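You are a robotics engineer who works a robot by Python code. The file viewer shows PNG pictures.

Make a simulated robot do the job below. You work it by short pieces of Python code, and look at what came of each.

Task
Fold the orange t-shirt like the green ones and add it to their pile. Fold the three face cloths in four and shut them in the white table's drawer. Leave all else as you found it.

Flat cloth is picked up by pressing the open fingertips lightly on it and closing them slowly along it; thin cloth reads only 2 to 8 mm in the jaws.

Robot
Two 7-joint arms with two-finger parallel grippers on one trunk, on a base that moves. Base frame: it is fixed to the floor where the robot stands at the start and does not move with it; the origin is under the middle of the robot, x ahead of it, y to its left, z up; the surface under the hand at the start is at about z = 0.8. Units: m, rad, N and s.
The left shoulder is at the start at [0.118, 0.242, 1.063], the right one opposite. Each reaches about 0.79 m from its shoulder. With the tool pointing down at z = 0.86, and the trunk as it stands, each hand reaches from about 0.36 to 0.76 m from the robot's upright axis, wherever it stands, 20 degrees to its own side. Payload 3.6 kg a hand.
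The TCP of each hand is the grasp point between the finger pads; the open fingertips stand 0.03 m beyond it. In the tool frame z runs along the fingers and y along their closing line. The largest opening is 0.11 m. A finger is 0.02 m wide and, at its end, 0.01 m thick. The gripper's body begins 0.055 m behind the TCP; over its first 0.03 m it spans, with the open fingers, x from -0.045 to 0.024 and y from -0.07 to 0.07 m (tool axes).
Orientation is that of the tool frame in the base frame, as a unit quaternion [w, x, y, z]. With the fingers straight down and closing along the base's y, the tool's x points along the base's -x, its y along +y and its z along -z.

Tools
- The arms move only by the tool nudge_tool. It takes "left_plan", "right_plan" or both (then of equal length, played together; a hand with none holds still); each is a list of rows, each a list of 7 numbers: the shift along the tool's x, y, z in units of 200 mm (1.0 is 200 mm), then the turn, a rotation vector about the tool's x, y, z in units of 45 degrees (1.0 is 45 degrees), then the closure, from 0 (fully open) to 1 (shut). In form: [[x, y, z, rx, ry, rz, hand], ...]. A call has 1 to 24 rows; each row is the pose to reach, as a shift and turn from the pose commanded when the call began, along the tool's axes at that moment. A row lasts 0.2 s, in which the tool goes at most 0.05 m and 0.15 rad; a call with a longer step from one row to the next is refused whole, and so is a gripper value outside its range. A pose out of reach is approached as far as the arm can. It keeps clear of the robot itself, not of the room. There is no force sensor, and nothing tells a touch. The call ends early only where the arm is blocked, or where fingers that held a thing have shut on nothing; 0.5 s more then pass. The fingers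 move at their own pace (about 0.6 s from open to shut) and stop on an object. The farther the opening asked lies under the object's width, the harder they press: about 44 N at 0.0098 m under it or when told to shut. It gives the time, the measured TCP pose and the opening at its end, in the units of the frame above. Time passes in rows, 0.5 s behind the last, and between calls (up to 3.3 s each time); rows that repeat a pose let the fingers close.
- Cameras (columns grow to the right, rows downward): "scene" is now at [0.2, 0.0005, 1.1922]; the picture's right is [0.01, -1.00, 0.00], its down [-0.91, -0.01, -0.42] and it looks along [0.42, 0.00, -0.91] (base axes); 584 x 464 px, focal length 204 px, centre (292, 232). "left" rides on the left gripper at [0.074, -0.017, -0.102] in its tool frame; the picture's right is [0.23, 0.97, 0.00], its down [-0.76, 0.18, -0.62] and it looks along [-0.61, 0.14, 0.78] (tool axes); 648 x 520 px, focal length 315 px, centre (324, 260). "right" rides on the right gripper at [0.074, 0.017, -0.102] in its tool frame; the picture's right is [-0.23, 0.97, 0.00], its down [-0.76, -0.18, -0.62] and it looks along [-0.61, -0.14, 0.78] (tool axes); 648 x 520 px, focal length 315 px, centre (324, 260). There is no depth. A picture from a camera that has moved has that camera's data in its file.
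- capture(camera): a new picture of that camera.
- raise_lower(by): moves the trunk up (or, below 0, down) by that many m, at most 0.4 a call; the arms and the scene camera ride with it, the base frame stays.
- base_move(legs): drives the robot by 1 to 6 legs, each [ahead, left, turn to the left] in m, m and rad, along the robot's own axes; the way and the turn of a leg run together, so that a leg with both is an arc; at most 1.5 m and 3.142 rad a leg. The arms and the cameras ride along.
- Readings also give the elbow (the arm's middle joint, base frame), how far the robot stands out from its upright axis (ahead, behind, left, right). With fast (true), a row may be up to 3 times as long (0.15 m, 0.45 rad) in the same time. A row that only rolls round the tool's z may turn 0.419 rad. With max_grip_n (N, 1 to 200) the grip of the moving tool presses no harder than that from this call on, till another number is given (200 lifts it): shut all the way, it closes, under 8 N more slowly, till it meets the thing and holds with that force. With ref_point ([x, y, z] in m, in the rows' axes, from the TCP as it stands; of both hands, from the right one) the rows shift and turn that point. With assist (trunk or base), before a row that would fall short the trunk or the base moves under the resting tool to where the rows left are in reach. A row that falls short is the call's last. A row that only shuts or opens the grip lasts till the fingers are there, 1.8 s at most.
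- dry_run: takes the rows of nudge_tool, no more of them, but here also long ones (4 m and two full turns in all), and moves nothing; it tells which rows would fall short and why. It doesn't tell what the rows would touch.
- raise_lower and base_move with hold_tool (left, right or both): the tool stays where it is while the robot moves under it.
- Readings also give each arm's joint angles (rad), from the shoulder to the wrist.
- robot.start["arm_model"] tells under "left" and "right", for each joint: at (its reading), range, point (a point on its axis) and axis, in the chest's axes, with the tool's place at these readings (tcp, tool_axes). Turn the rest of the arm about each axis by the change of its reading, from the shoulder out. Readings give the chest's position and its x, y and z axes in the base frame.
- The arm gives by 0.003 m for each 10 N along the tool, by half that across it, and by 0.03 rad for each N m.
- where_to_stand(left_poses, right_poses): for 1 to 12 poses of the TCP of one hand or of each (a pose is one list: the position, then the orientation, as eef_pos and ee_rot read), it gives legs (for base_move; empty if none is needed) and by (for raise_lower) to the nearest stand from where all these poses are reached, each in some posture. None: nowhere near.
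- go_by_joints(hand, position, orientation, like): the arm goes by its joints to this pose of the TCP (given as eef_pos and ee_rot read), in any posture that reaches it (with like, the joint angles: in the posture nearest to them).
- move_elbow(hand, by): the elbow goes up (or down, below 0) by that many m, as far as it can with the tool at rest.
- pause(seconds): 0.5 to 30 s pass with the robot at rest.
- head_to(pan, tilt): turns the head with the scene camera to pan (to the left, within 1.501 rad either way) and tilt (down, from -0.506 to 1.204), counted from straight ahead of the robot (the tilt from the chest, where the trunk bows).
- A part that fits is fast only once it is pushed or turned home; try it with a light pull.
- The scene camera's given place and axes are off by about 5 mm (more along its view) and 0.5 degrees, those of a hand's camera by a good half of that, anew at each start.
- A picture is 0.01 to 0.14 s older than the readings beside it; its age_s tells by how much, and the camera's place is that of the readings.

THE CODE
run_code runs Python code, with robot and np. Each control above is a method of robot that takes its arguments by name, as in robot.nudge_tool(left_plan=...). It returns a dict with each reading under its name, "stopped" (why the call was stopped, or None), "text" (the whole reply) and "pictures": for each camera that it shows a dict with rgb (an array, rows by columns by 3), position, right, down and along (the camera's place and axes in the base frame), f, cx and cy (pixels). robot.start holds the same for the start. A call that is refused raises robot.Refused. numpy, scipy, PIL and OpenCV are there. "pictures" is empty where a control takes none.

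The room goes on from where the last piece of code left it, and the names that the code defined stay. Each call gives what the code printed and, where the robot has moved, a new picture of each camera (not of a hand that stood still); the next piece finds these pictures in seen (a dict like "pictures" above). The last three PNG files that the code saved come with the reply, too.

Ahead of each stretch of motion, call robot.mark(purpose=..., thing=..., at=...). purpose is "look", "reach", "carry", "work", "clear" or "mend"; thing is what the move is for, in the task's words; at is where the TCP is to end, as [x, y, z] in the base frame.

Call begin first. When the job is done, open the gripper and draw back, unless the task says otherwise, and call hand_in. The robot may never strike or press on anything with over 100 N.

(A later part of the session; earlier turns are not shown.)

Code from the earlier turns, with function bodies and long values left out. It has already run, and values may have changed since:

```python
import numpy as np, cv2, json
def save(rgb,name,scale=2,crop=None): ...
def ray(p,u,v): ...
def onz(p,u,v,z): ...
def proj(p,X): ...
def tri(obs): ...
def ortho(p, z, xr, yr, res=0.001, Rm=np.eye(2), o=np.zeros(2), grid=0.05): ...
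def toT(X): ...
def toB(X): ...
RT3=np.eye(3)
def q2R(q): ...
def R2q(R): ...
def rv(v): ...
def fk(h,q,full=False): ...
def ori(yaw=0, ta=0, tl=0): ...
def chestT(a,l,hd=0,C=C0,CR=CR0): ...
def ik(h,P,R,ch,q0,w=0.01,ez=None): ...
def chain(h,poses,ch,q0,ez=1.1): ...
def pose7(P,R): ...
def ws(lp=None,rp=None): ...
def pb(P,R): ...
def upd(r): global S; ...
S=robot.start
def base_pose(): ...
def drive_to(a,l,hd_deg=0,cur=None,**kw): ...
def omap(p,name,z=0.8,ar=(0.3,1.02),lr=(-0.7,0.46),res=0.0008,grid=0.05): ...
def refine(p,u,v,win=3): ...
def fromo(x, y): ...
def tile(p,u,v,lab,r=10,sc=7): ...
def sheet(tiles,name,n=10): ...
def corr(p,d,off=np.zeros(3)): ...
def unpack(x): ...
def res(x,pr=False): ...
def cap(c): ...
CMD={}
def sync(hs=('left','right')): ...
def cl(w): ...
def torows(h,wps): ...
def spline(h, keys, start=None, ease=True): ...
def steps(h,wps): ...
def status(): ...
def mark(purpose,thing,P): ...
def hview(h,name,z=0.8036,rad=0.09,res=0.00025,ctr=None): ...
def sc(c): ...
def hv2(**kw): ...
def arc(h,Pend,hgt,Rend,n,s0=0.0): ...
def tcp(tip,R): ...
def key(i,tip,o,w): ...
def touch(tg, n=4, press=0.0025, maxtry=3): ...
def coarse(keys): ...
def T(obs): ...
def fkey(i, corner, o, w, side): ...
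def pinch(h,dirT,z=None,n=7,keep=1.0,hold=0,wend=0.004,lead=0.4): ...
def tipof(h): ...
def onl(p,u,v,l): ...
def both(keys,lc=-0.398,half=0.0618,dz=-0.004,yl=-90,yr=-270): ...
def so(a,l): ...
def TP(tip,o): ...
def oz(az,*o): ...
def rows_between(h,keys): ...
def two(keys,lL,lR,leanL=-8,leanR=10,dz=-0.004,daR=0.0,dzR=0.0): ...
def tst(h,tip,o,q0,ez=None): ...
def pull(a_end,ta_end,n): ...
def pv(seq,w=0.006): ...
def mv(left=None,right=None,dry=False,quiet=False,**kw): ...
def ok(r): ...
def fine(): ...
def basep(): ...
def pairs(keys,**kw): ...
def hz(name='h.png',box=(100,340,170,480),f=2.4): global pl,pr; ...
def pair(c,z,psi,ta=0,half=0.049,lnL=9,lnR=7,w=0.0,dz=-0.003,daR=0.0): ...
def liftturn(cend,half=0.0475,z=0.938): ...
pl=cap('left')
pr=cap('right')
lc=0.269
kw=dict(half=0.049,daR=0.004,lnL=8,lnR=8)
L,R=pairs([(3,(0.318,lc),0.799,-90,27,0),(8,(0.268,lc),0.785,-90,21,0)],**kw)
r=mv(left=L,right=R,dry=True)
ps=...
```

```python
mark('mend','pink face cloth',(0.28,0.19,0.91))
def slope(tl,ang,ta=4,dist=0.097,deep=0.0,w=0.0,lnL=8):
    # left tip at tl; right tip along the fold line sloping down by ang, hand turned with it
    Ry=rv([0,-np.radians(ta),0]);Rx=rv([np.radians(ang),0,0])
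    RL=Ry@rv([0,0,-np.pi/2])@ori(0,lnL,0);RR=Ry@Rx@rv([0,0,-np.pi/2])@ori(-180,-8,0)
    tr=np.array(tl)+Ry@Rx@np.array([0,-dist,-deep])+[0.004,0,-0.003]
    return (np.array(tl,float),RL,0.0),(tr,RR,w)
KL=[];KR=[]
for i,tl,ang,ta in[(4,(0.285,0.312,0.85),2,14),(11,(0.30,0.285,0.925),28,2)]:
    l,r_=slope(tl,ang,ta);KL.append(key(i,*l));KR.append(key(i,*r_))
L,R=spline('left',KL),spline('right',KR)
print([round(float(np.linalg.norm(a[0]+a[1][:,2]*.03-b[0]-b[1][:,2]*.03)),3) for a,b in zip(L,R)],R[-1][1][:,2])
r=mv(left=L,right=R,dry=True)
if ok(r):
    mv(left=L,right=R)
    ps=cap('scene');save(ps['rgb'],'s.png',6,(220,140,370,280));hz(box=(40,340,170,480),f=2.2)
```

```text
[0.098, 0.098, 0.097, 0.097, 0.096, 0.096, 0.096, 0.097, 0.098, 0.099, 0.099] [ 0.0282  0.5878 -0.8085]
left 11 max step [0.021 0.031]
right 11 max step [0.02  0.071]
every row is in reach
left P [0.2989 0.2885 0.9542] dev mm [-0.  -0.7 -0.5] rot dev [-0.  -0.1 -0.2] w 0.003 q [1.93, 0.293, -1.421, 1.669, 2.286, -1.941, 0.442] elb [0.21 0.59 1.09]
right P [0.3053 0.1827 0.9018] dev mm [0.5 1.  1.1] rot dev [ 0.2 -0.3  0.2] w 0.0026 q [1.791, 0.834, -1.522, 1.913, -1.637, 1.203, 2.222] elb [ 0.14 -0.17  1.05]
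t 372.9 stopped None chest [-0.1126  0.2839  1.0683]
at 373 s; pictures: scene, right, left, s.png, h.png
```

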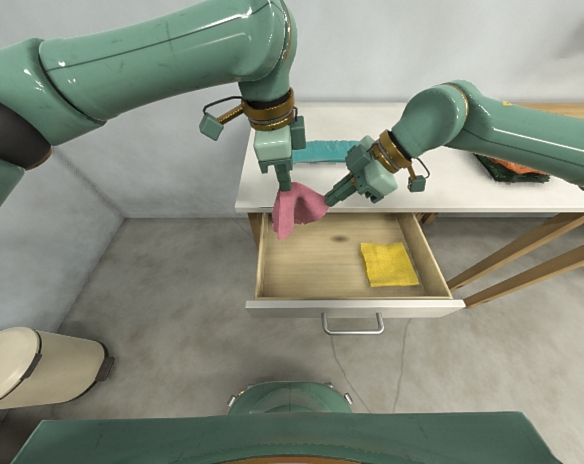

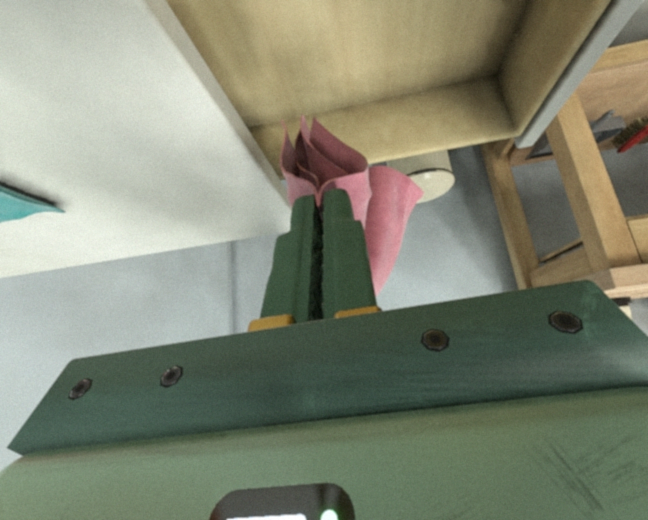

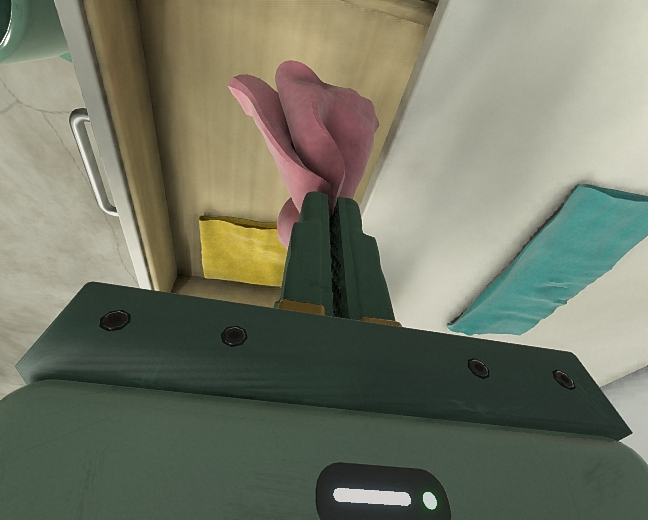

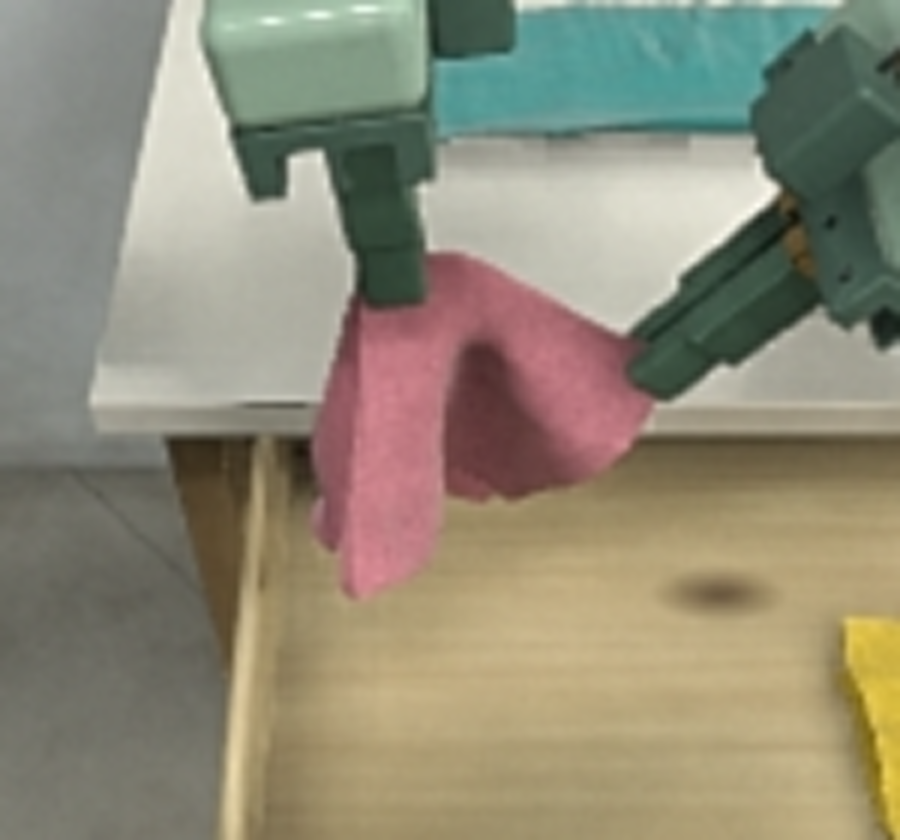

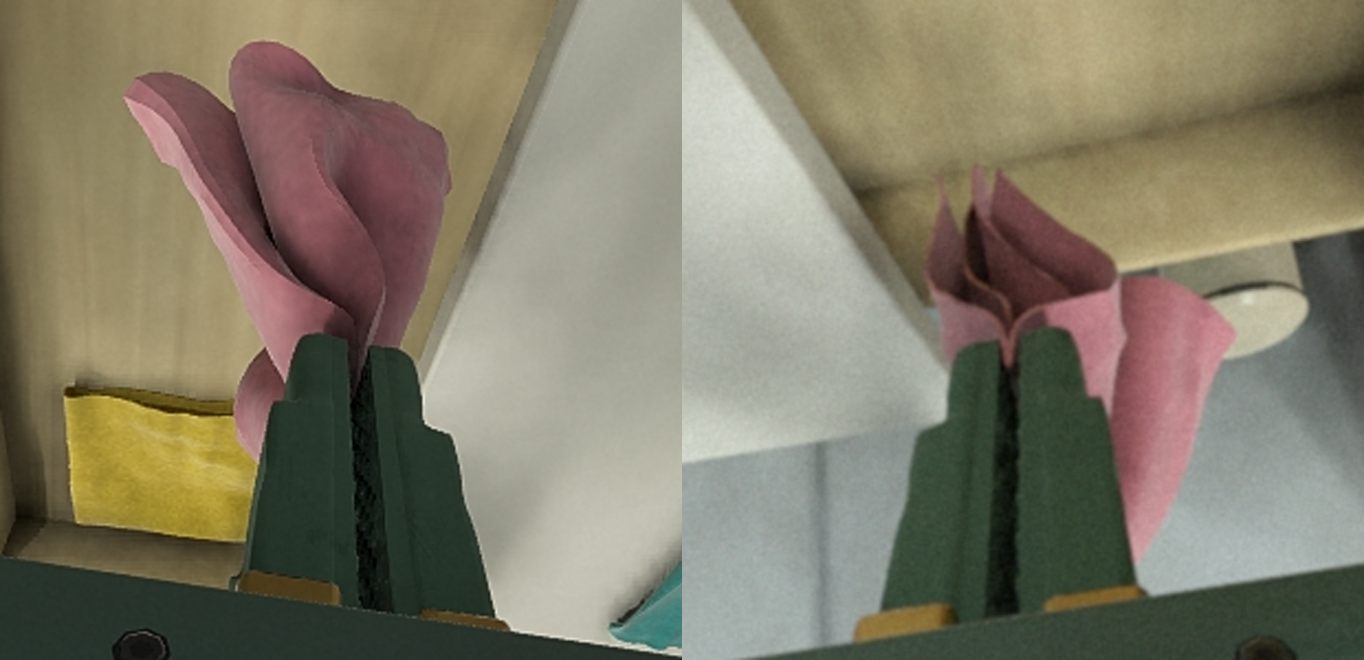

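```python
save(pr['rgb'],'r.png',8,(265,105,395,225))
P,Rr,g=CMD['right'];z_=Rr[:,2]
R=spline('right',[(2,P+0.003*z_,Rr,cl(0.03)),(5,P+0.016*z_,Rr,cl(0.032))])
mv(right=R)
ps=cap('scene');save(ps['rgb'],'s.png',8,(255,160,365,260));pr=cap('right');save(pr['rgb'],'r2.png',5,(220,90,440,290))
```

```text
left P [0.2992 0.2892 0.9548] dev mm [0.3 0.  0.1] rot dev [ 0.1  0.2 -0. ] w 0.003 q [1.932, 0.295, -1.421, 1.665, 2.295, -1.943, 0.442] elb [0.21 0.59 1.09]
right P [0.3049 0.1911 0.8873] dev mm [-0.3 -0.  -0.5] rot dev [-0.1 -0.1  0.2] w 0.0327 q [1.765, 0.81, -1.534, 1.908, -1.663, 1.175, 2.246] elb [ 0.14 -0.16  1.04]
t 376.0 stopped None chest [-0.1126  0.2837  1.0683]
at 376 s; pictures: scene, right, r.png, s.png, r2.png
```

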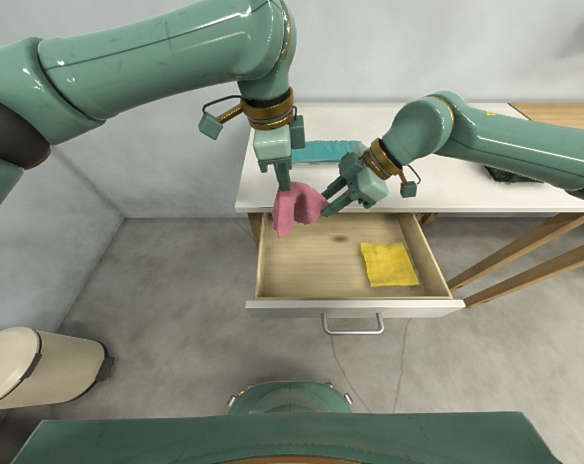

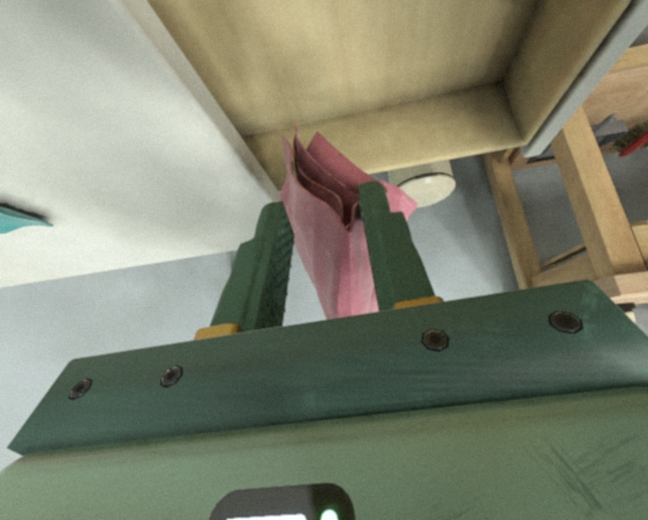

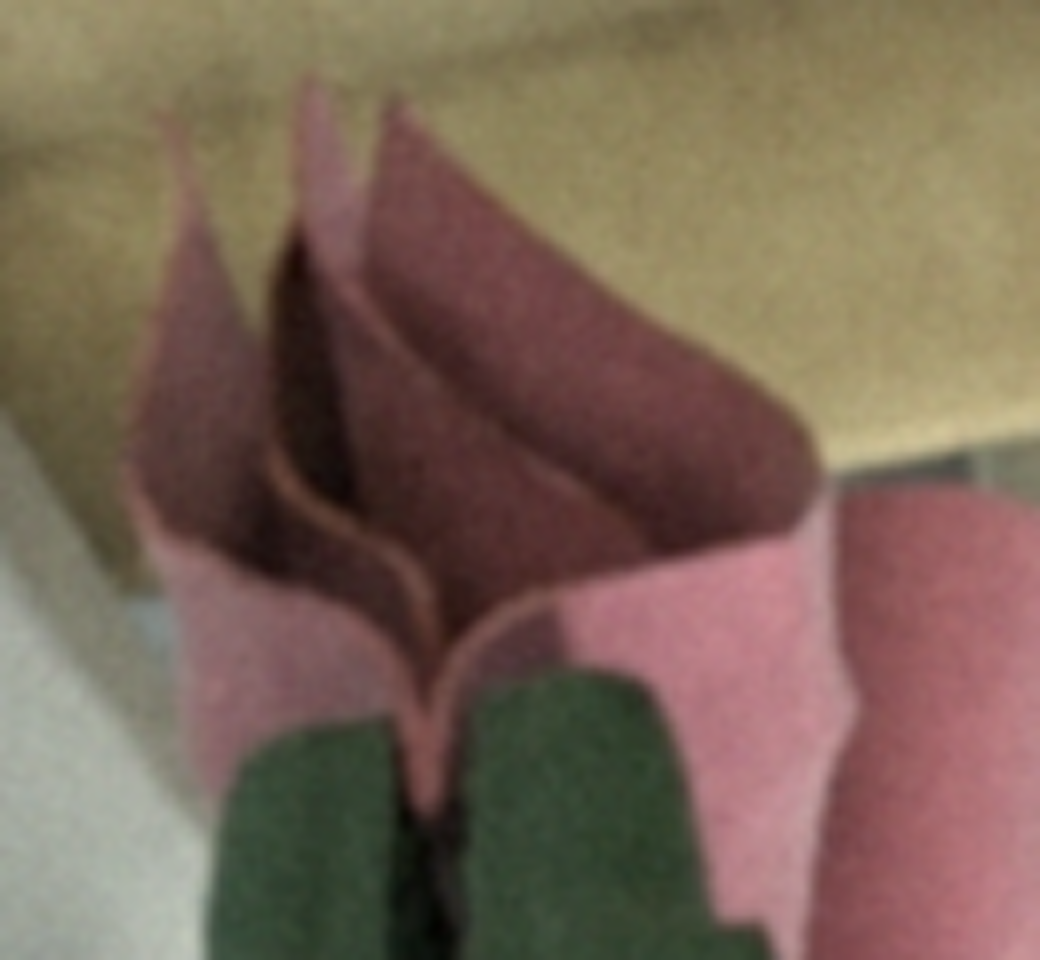

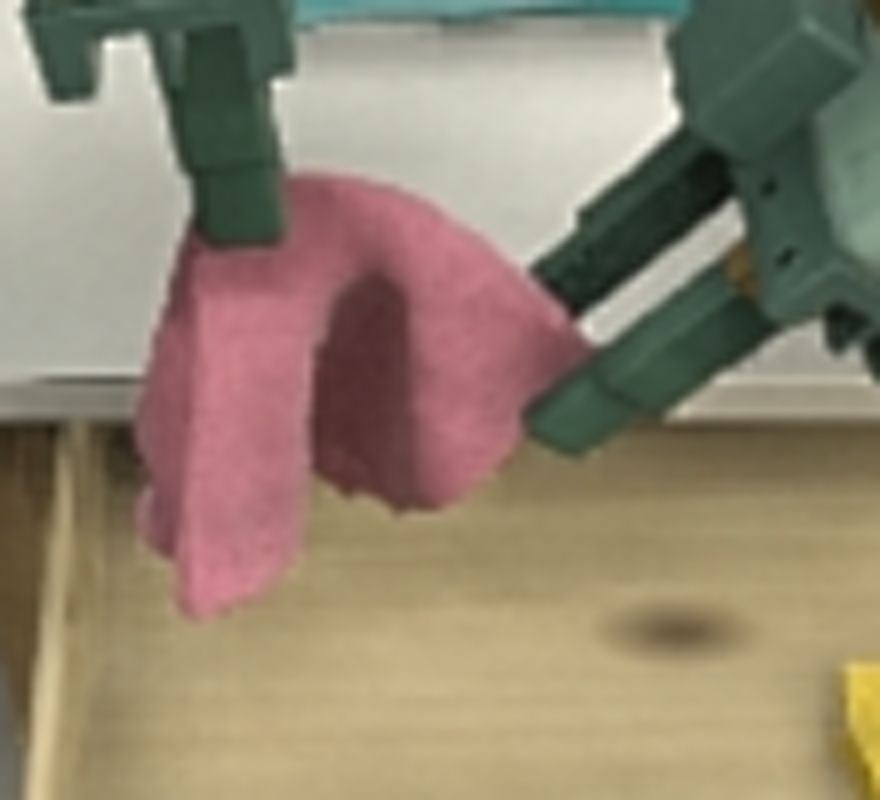

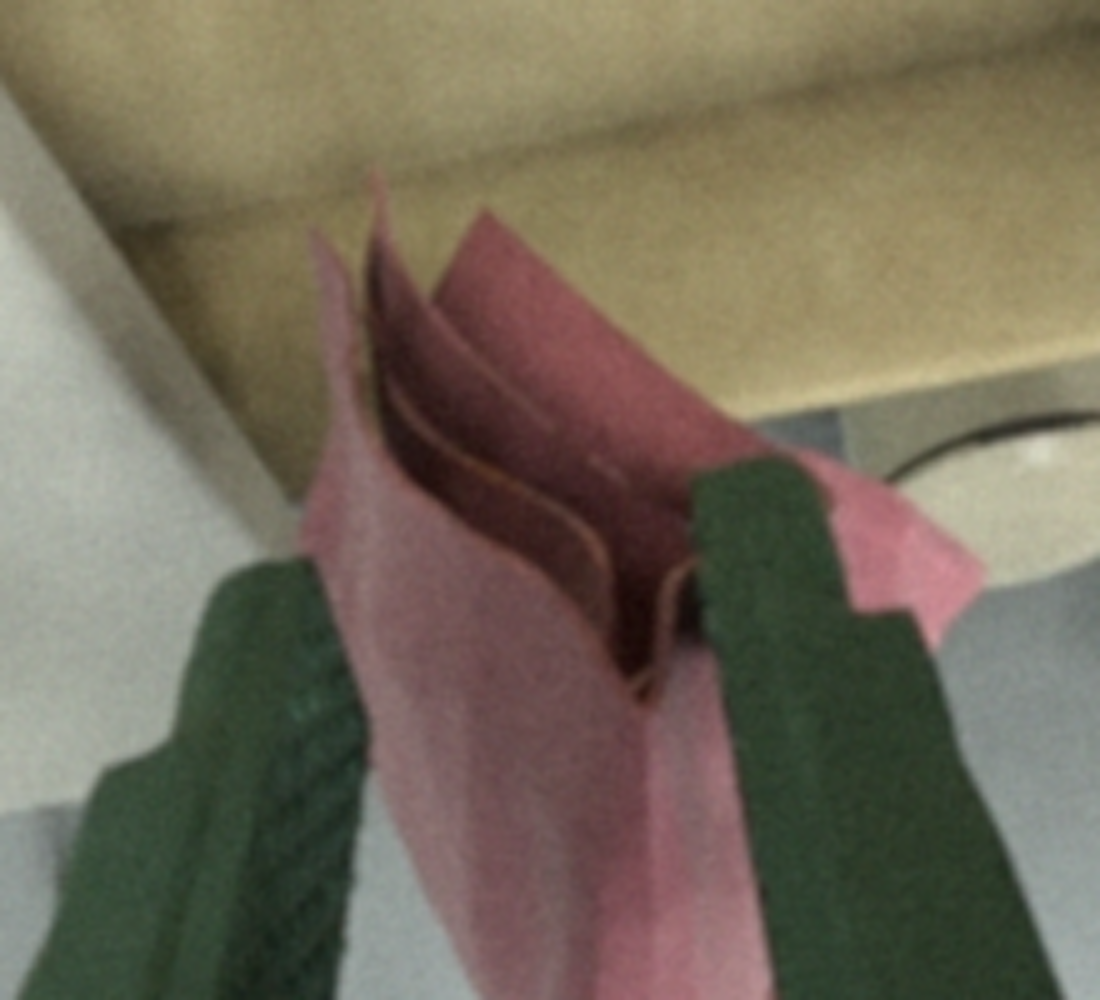

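```python
X,e=T([(pr,348.5,231),(ps,329.2,203.3)]);P=toT(S['right_eef_pos']);Rr=RT3.T@q2R(S['right_ee_rot'])
print(X,e,Rr.T@(X-P),np.linalg.norm(X-tipof('left')))
o,d=ray(pr,348.5,231);o=toT(o);d=toT(d)
for s in(0.125,0.135,0.145,0.155): 
    Y=o+d/np.linalg.norm(d)*s;print(np.round(Rr.T@(Y-P),4),np.round((proj(ps,toB(Y))-[255,160])*8),round(np.linalg.norm(Y-tipof('left')),4))
for x in(-0.01,0.01):
    for y in(-0.016,0.016): print(x,y,np.round((proj(ps,toB(P+Rr@np.array([x,y,0.03])))-[255,160])*8))
```

```text
[0.298  0.1959 0.8799] [array([-3.2,  3.9]), array([0.2, 0.9])] [0.0003 0.0072 0.0086] 0.09990999552723728
[0.0022 0.0088 0.0081] [602. 360.] 0.1019
[-0.0033  0.0083  0.0164] [565. 368.] 0.0954
[-0.0088  0.0078  0.0247] [528. 375.] 0.0896
[-0.0143  0.0072  0.0331] [492. 382.] 0.0845
-0.01 -0.016 [504. 317.]
-0.01 0.016 [514. 407.]
0.01 -0.016 [556. 345.]
0.01 0.016 [568. 434.]
at 376 s; pictures: none, as the robot has not moved
```

```python
P,Rr,g=CMD['right']
Pn=P+Rr@np.array([-0.006,0.006,0.0])
R=spline('right',[(2,P+Rr@np.array([-0.005,0.004,0]),Rr,cl(0.018)),(4,Pn,Rr,1.0)])
mv(right=R+[(Pn+[0,0,0.0005],Rr,1.0)])
tl,tr=tipof('left'),tipof('right');print(tl,tr,np.linalg.norm(tl-tr))
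ps=cap('scene');save(ps['rgb'],'s.png',8,(255,160,365,260));pr=cap('right');save(pr['rgb'],'r2.png',5,(220,90,440,290))
```

```text
left P [0.2993 0.2892 0.9548] dev mm [0.4 0.  0.1] rot dev [0.1 0.2 0.1] w 0.003 q [1.932, 0.295, -1.421, 1.665, 2.295, -1.943, 0.442] elb [0.21 0.59 1.09]
right P [0.2991 0.1963 0.891 ] dev mm [ 0.   0.4 -0.6] rot dev [0.  0.  0.1] w 0.0046 q [1.77, 0.805, -1.531, 1.93, -1.674, 1.176, 2.281] elb [ 0.14 -0.16  1.05]
t 382.7 stopped None chest [-0.1126  0.2837  1.0683]
[0.3   0.285 0.925] [0.2999 0.2136 0.8674] 0.09174758082101929
at 383 s; pictures: scene, right, s.png, r2.png
```

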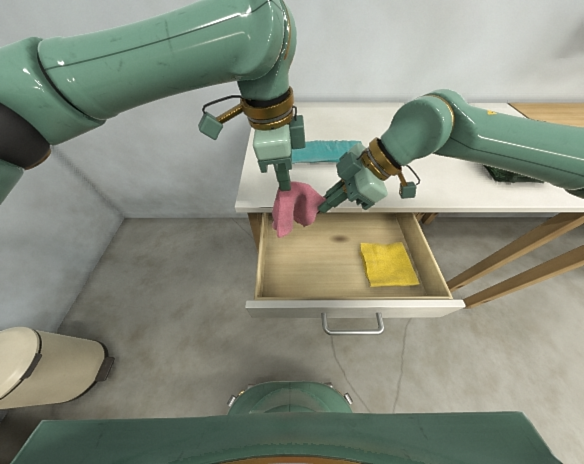

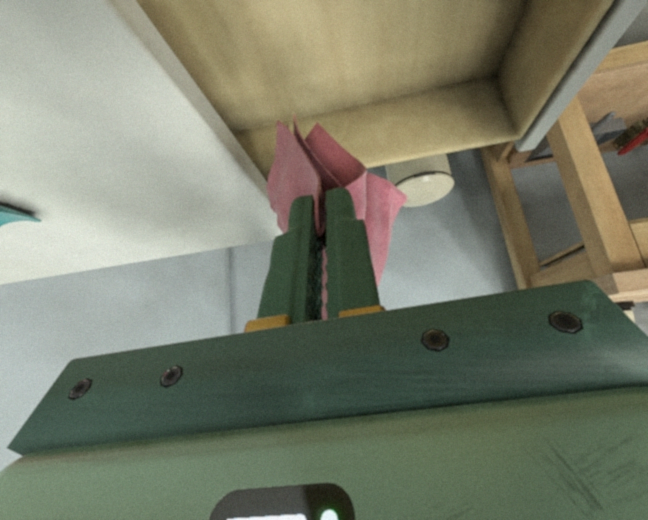

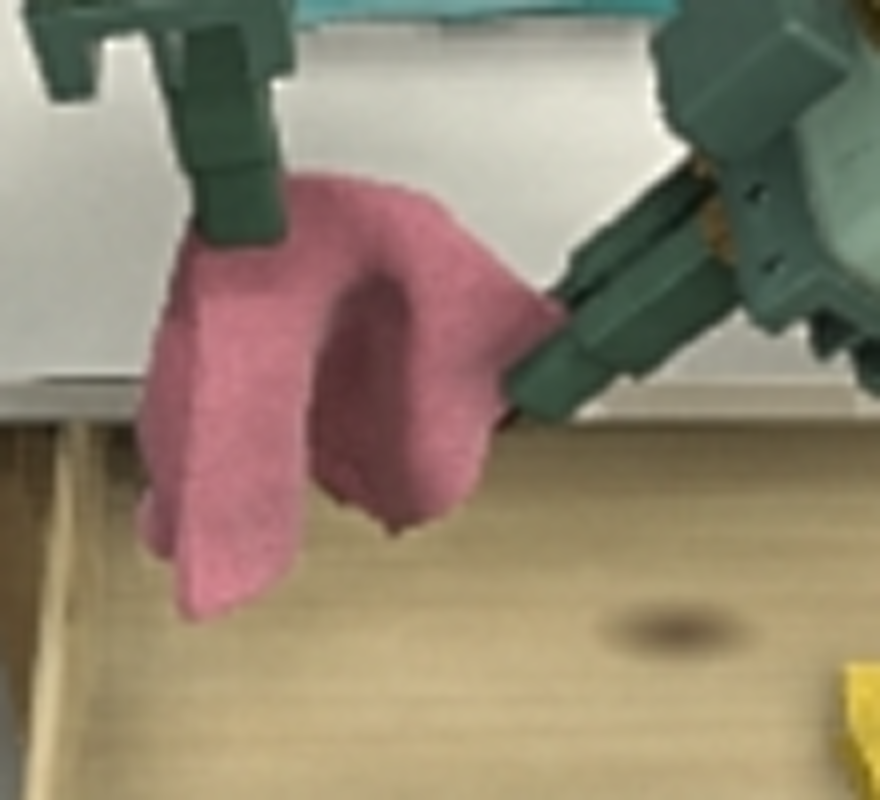

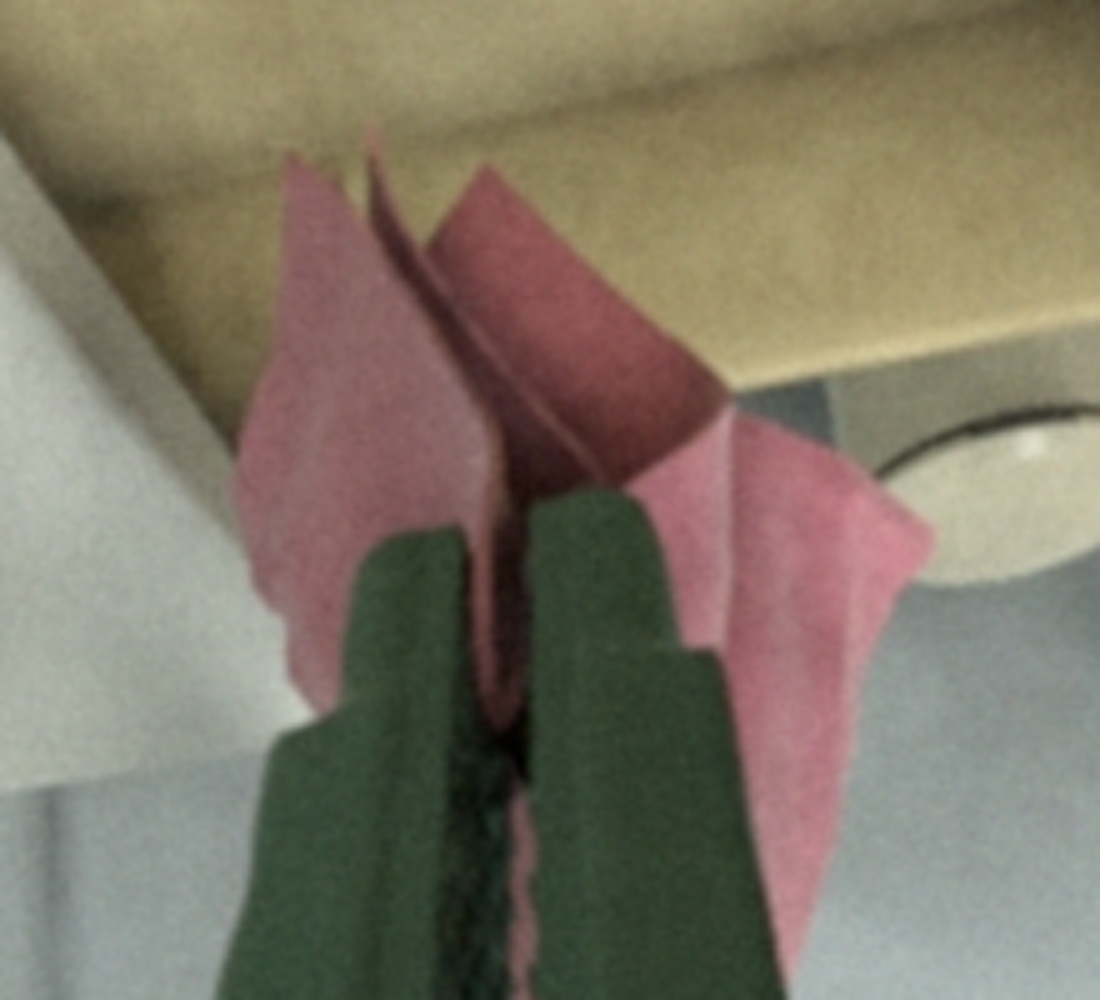

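```python
mark('carry','pink face cloth',(0.32,0.32,0.84))
lc=0.268;kw=dict(half=0.0485,daR=0.004,lnL=8,lnR=6,dz=-0.007)
KL=[];KR=[]
l,r_=slope((0.30,0.298,0.915),12,6,dist=0.094,deep=0.005);KL.append(key(5,*l));KR.append(key(5,*r_))
for i,c,z,ta in[(9,(0.312,lc),0.875,17),(13,(0.337,lc),0.812,28)]:
    l,r_=pair(c,z,-90,ta,**kw);KL.append(key(i,*l));KR.append(key(i,*r_))
L,R=spline('left',KL),spline('right',KR)
print([round(float(np.linalg.norm(a[0]+a[1][:,2]*.03-b[0]-b[1][:,2]*.03)),3) for a,b in zip(L,R)])
r=mv(left=L,right=R,dry=True)
if ok(r):
    mv(left=L,right=R)
    ps=cap('scene');save(ps['rgb'],'s.png',6,(220,170,370,310));hz(box=(40,340,170,480),f=2.2)
```

```text
[0.092, 0.091, 0.091, 0.092, 0.095, 0.097, 0.097, 0.097, 0.097, 0.097, 0.097, 0.097, 0.097]
left 13 max step [0.021 0.048]
right 13 max step [0.021 0.078]
every row is in reach
left P [0.3231 0.3204 0.8376] dev mm [ 0.1 -0.3 -0.6] rot dev [0.1 0.3 0.2] w 0.003 q [1.602, 0.442, -1.499, 1.976, 1.421, -1.756, 0.471] elb [0.19 0.63 1.  ]
right P [0.3275 0.2171 0.8307] dev mm [ 0.5  0.7 -0.6] rot dev [-0.   0.2 -0.1] w 0.0046 q [1.967, 0.468, -1.927, 2.002, -2.512, 1.377, 2.864] elb [ 0.2  -0.07  1.09]
t 385.7 stopped None chest [-0.1133  0.2837  1.0693]
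at 386 s; pictures: scene, right, left, s.png, h.png
```

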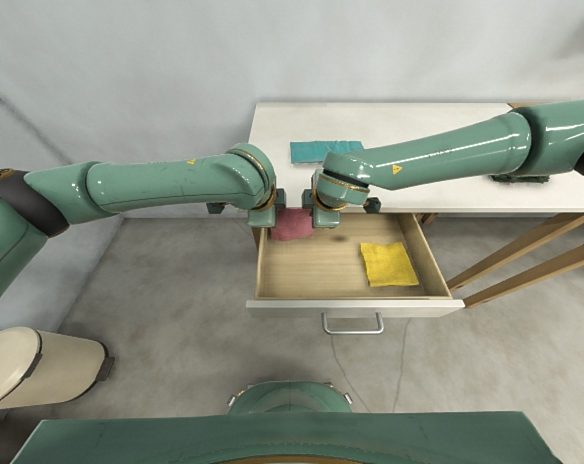

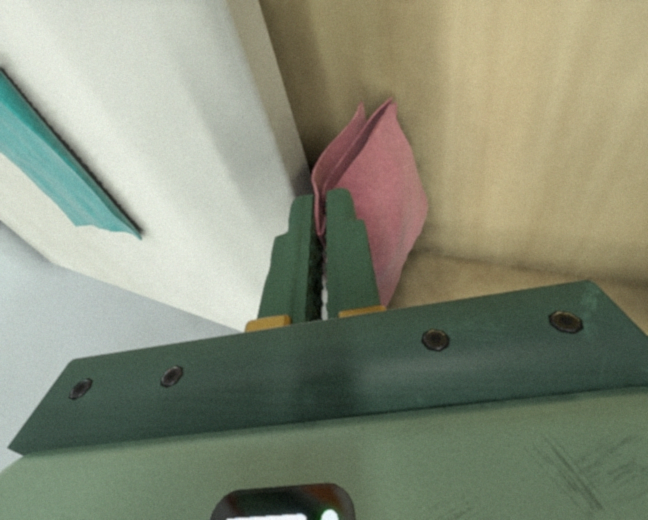

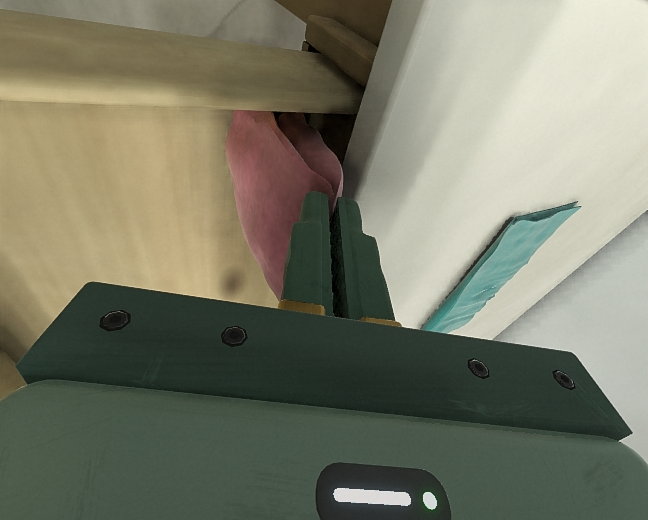

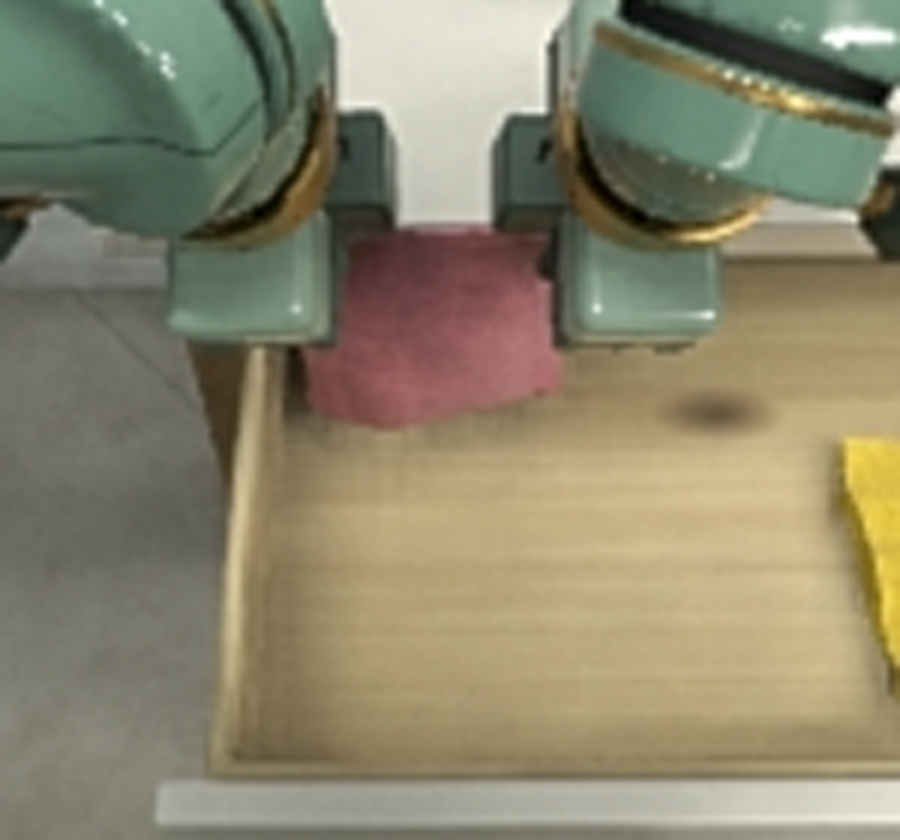

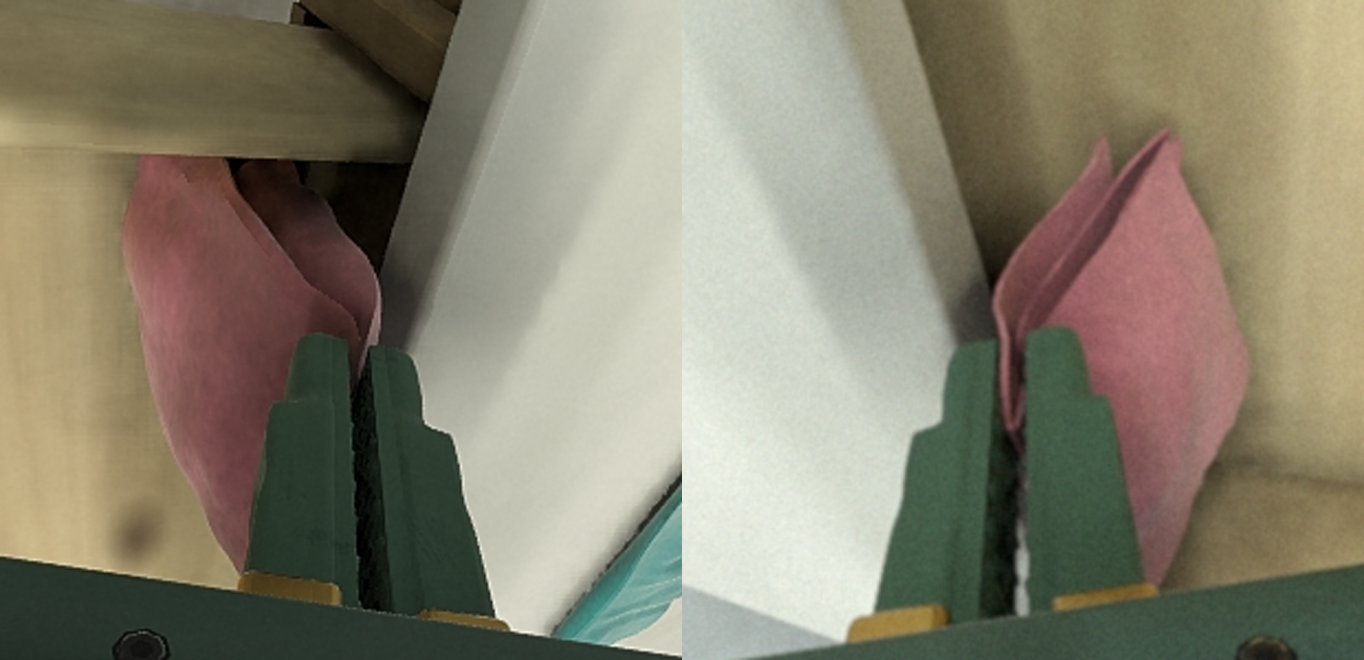

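```python
mark('carry','pink face cloth',(0.192,0.32,0.745))
L,R=pairs([(3,(0.322,lc),0.798,-90,27,0),(7,(0.275,lc),0.782,-90,20,0),(10,(0.236,lc),0.757,-90,13,0),(13,(0.206,lc),0.729,-90,7,0),(15,(0.194,lc),0.715,-90,4,0)],**kw)
r=mv(left=L,right=R,dry=True)
if ok(r):
    mv(left=L,right=R)
    ps=cap('scene');save(ps['rgb'],'s.png',6,(220,200,370,340));hz(box=(100,340,80,560),f=1.5)
```

```text
left 15 max step [0.015 0.041]
right 15 max step [0.015 0.041]
every row is in reach
left P [0.1917 0.3206 0.7463] dev mm [-0.2 -0.1  1.7] rot dev [-0.1 -0.2 -0.1] w 0.003 q [1.445, 0.456, -1.613, 2.1, 1.59, -1.719, 0.604] elb [0.17 0.64 0.95]
right P [0.1956 0.2171 0.7387] dev mm [-0.3  0.7  0.9] rot dev [ 0.2 -0.  -0. ] w 0.0046 q [1.754, 0.469, -1.958, 2.121, -2.36, 1.372, 2.927] elb [ 0.19 -0.07  1.02]
t 389.6 stopped None chest [-0.1134  0.2837  1.0684]
at 390 s; pictures: scene, right, left, s.png, h.png
```

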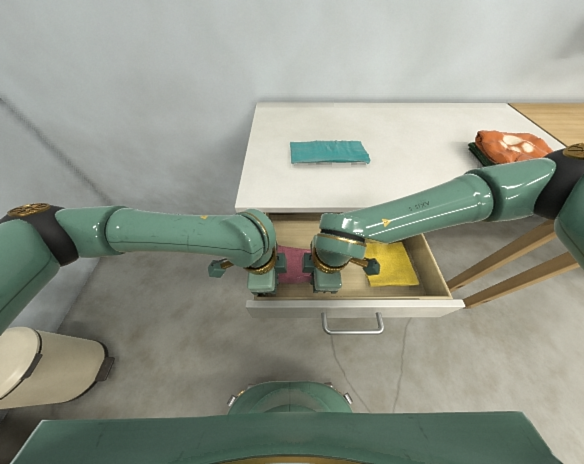

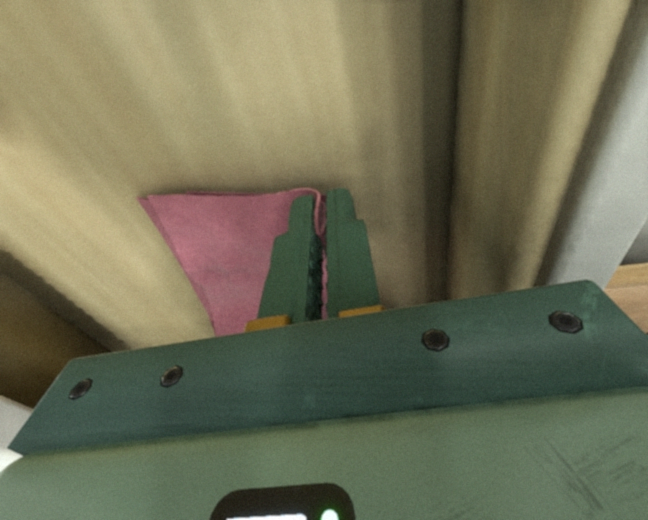

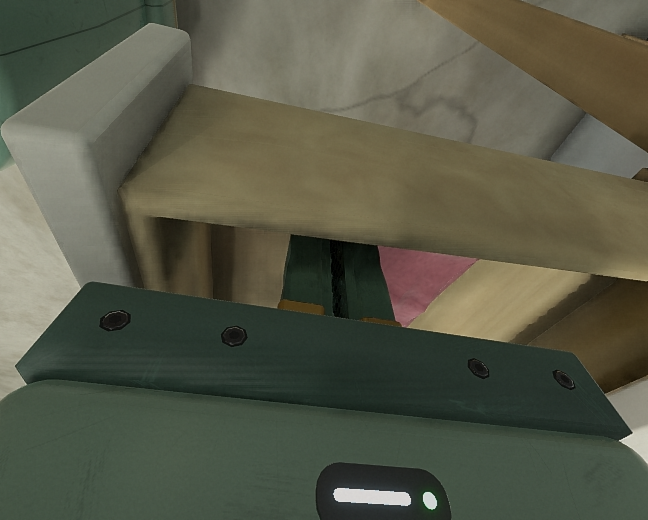

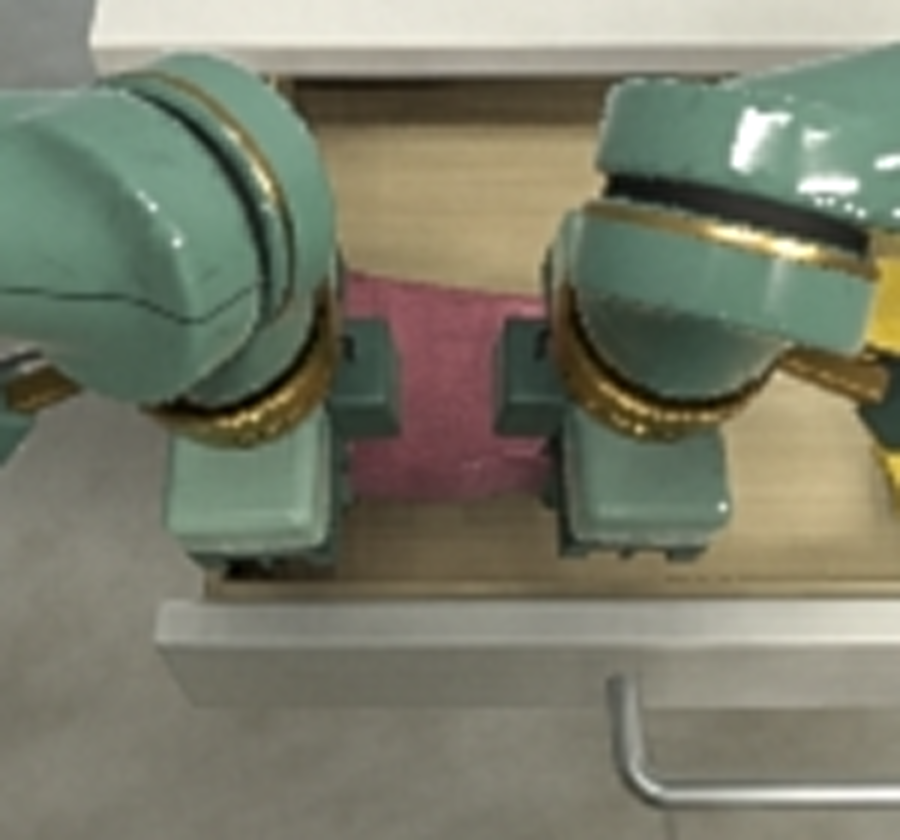

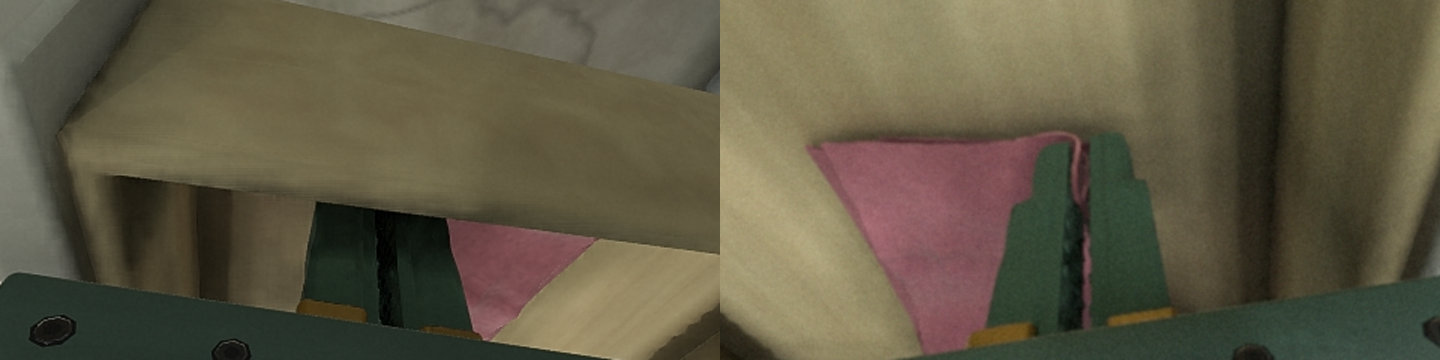

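```python
mark('clear','pink face cloth',(0.27,0.32,0.91))
L,R=pairs([(2,(0.190,lc),0.716,-90,3,0.017),(4,(0.175,lc),0.721,-90,0,0.018),(6,(0.173,lc),0.748,-90,0,0.02),(9,(0.205,lc),0.82,-90,2,0.03),(12,(0.265,lc),0.878,-90,3,0.04)],**kw)
r=mv(left=L,right=R,dry=True)
if ok(r):
    mv(left=L,right=R)
    ps=cap('scene');save(ps['rgb'],'s.png',6,(240,200,440,320));hz(box=(0,300,100,450),f=2)
```

```text
left 12 max step [0.033 0.026]
right 12 max step [0.033 0.026]
every row is in reach
left P [0.264  0.3211 0.9077] dev mm [0.6 0.5 0. ] rot dev [-0.3  0.2 -0.2] w 0.0403 q [1.82, 0.433, -1.433, 1.92, 2.155, -1.881, 0.508] elb [0.2  0.63 1.06]
right P [0.2677 0.2164 0.901 ] dev mm [0.3 0.  0.2] rot dev [ 0.1  0.3 -0.1] w 0.0396 q [2.075, 0.501, -1.744, 1.951, -1.911, 1.583, 2.531] elb [ 0.19 -0.08  1.12]
t 392.5 stopped None chest [-0.113   0.2837  1.0679]
at 392 s; pictures: scene, right, left, s.png, h.png
```

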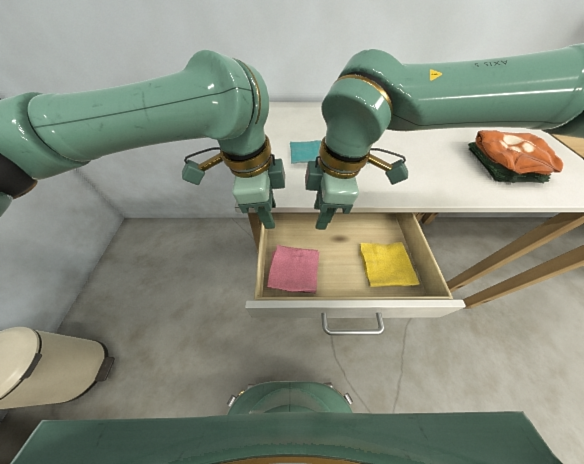

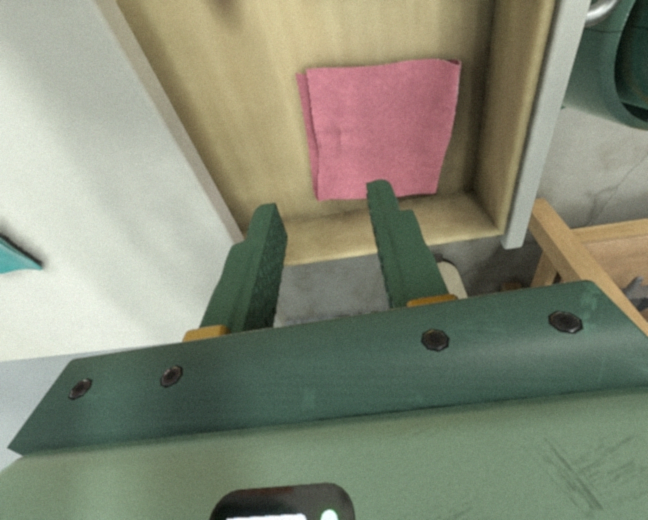

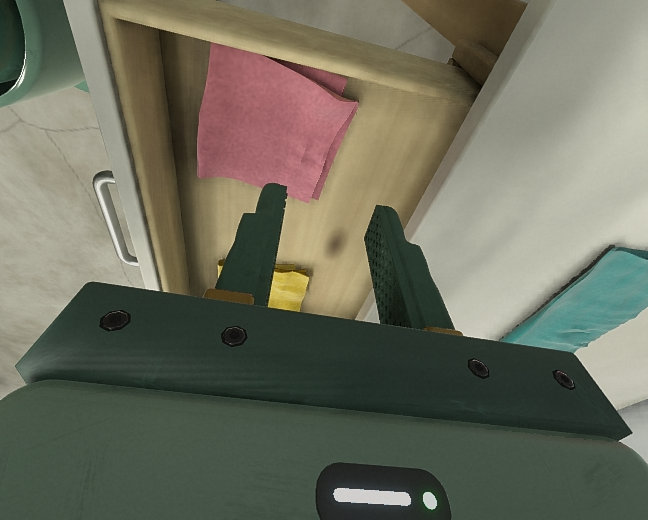

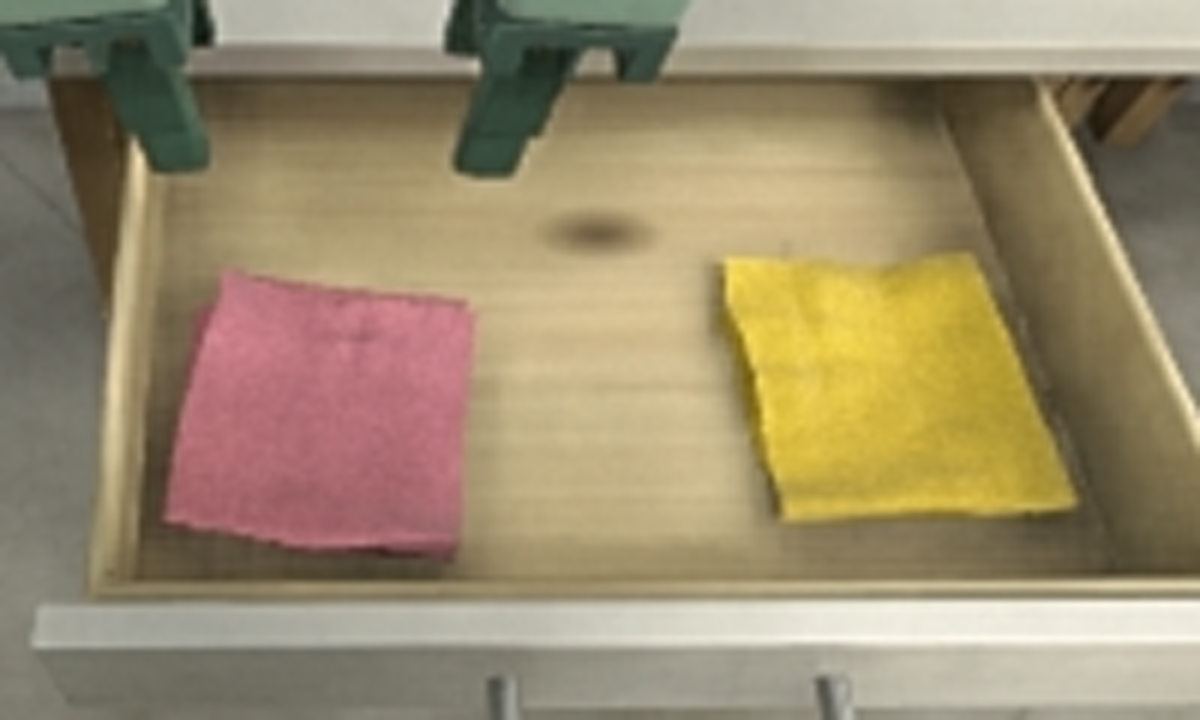

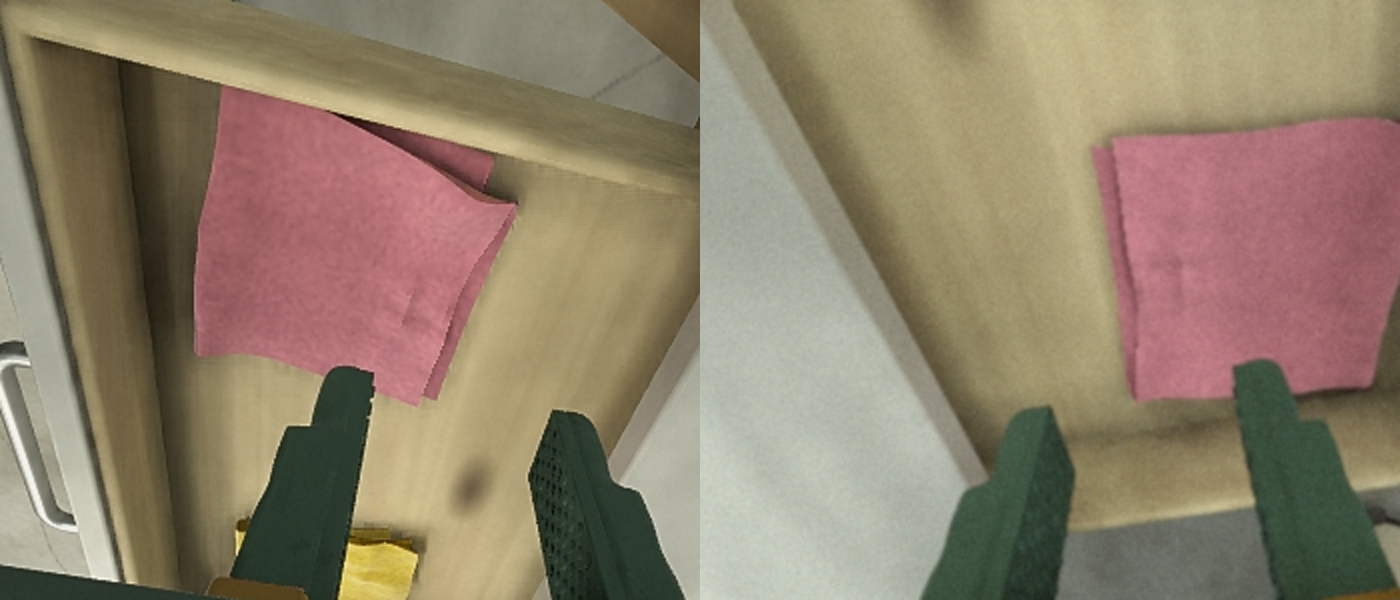

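```python
print('pink near-right',T([(pr,461,62),(pl,197.5,177),(ps,315.5,292.5)]),'far-right',T([(pr,306.5,69.5),(pl,309.5,202.5)]))
print('pink far-left',T([(pr,318.5,199.5),(pl,358.5,102),(ps,277.3,245)]))
mark('reach','teal face cloth',(0.54,0.15,0.90))
b=basep()
oL=ori(0,9,0);oR=ori(-180,-7,0)
L=spline('left',[key(6,(b[0]+0.54,b[1]+0.025,0.885),(-48,6,-3),0.046),key(12,(b[0]+0.615,b[1]+0.0,0.875),oL,0.05)])
R=spline('right',[key(6,(b[0]+0.55,b[1]-0.13,0.89),(-228,0,2),0.046),key(12,(b[0]+0.635,b[1]-0.19,0.885),(-188,-3,0),0.05)])
r=mv(left=L,right=R,dry=True)
if ok(r):
    mv(left=L,right=R,quiet=True)
    drive_to(-0.113,0.158,0); sync(); print(tipof('left'),tipof('right'))
    ps=cap('scene');pl=cap('left');pr=cap('right')
    omap(pl,'l.png',z=0.806,ar=(0.48,0.72),lr=(-0.02,0.32),res=0.0004,grid=0.02);omap(ps,'m.png',z=0.71,ar=(0.1,0.42),lr=(-0.1,0.4),res=0.0006,grid=0.02)
```

```text
pink near-right (array([0.1665, 0.2171, 0.7203]), [array([ 6.4, -1.5]), array([ 1.9, -3.4]), array([ 1. , -1.3])]) far-right (array([0.2818, 0.1984, 0.7118]), [array([ 2.6, -0.8]), array([1.8, 0.4])])
pink far-left (array([0.3008, 0.314 , 0.7152]), [array([ 1.8, -0.7]), array([ 1.1, -1.3]), array([ 0.4, -0.5])])
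left 12 max step [0.016 0.139]
right 12 max step [0.021 0.122]
every row is in reach
stopped None pos [-0.1159  0.1563  0.    ] hd 0.08972514597095714
[0.5005 0.1588 0.8745] [ 0.5205 -0.0312  0.884 ]
at 398 s; pictures: scene, right, left, l.png, m.png
```

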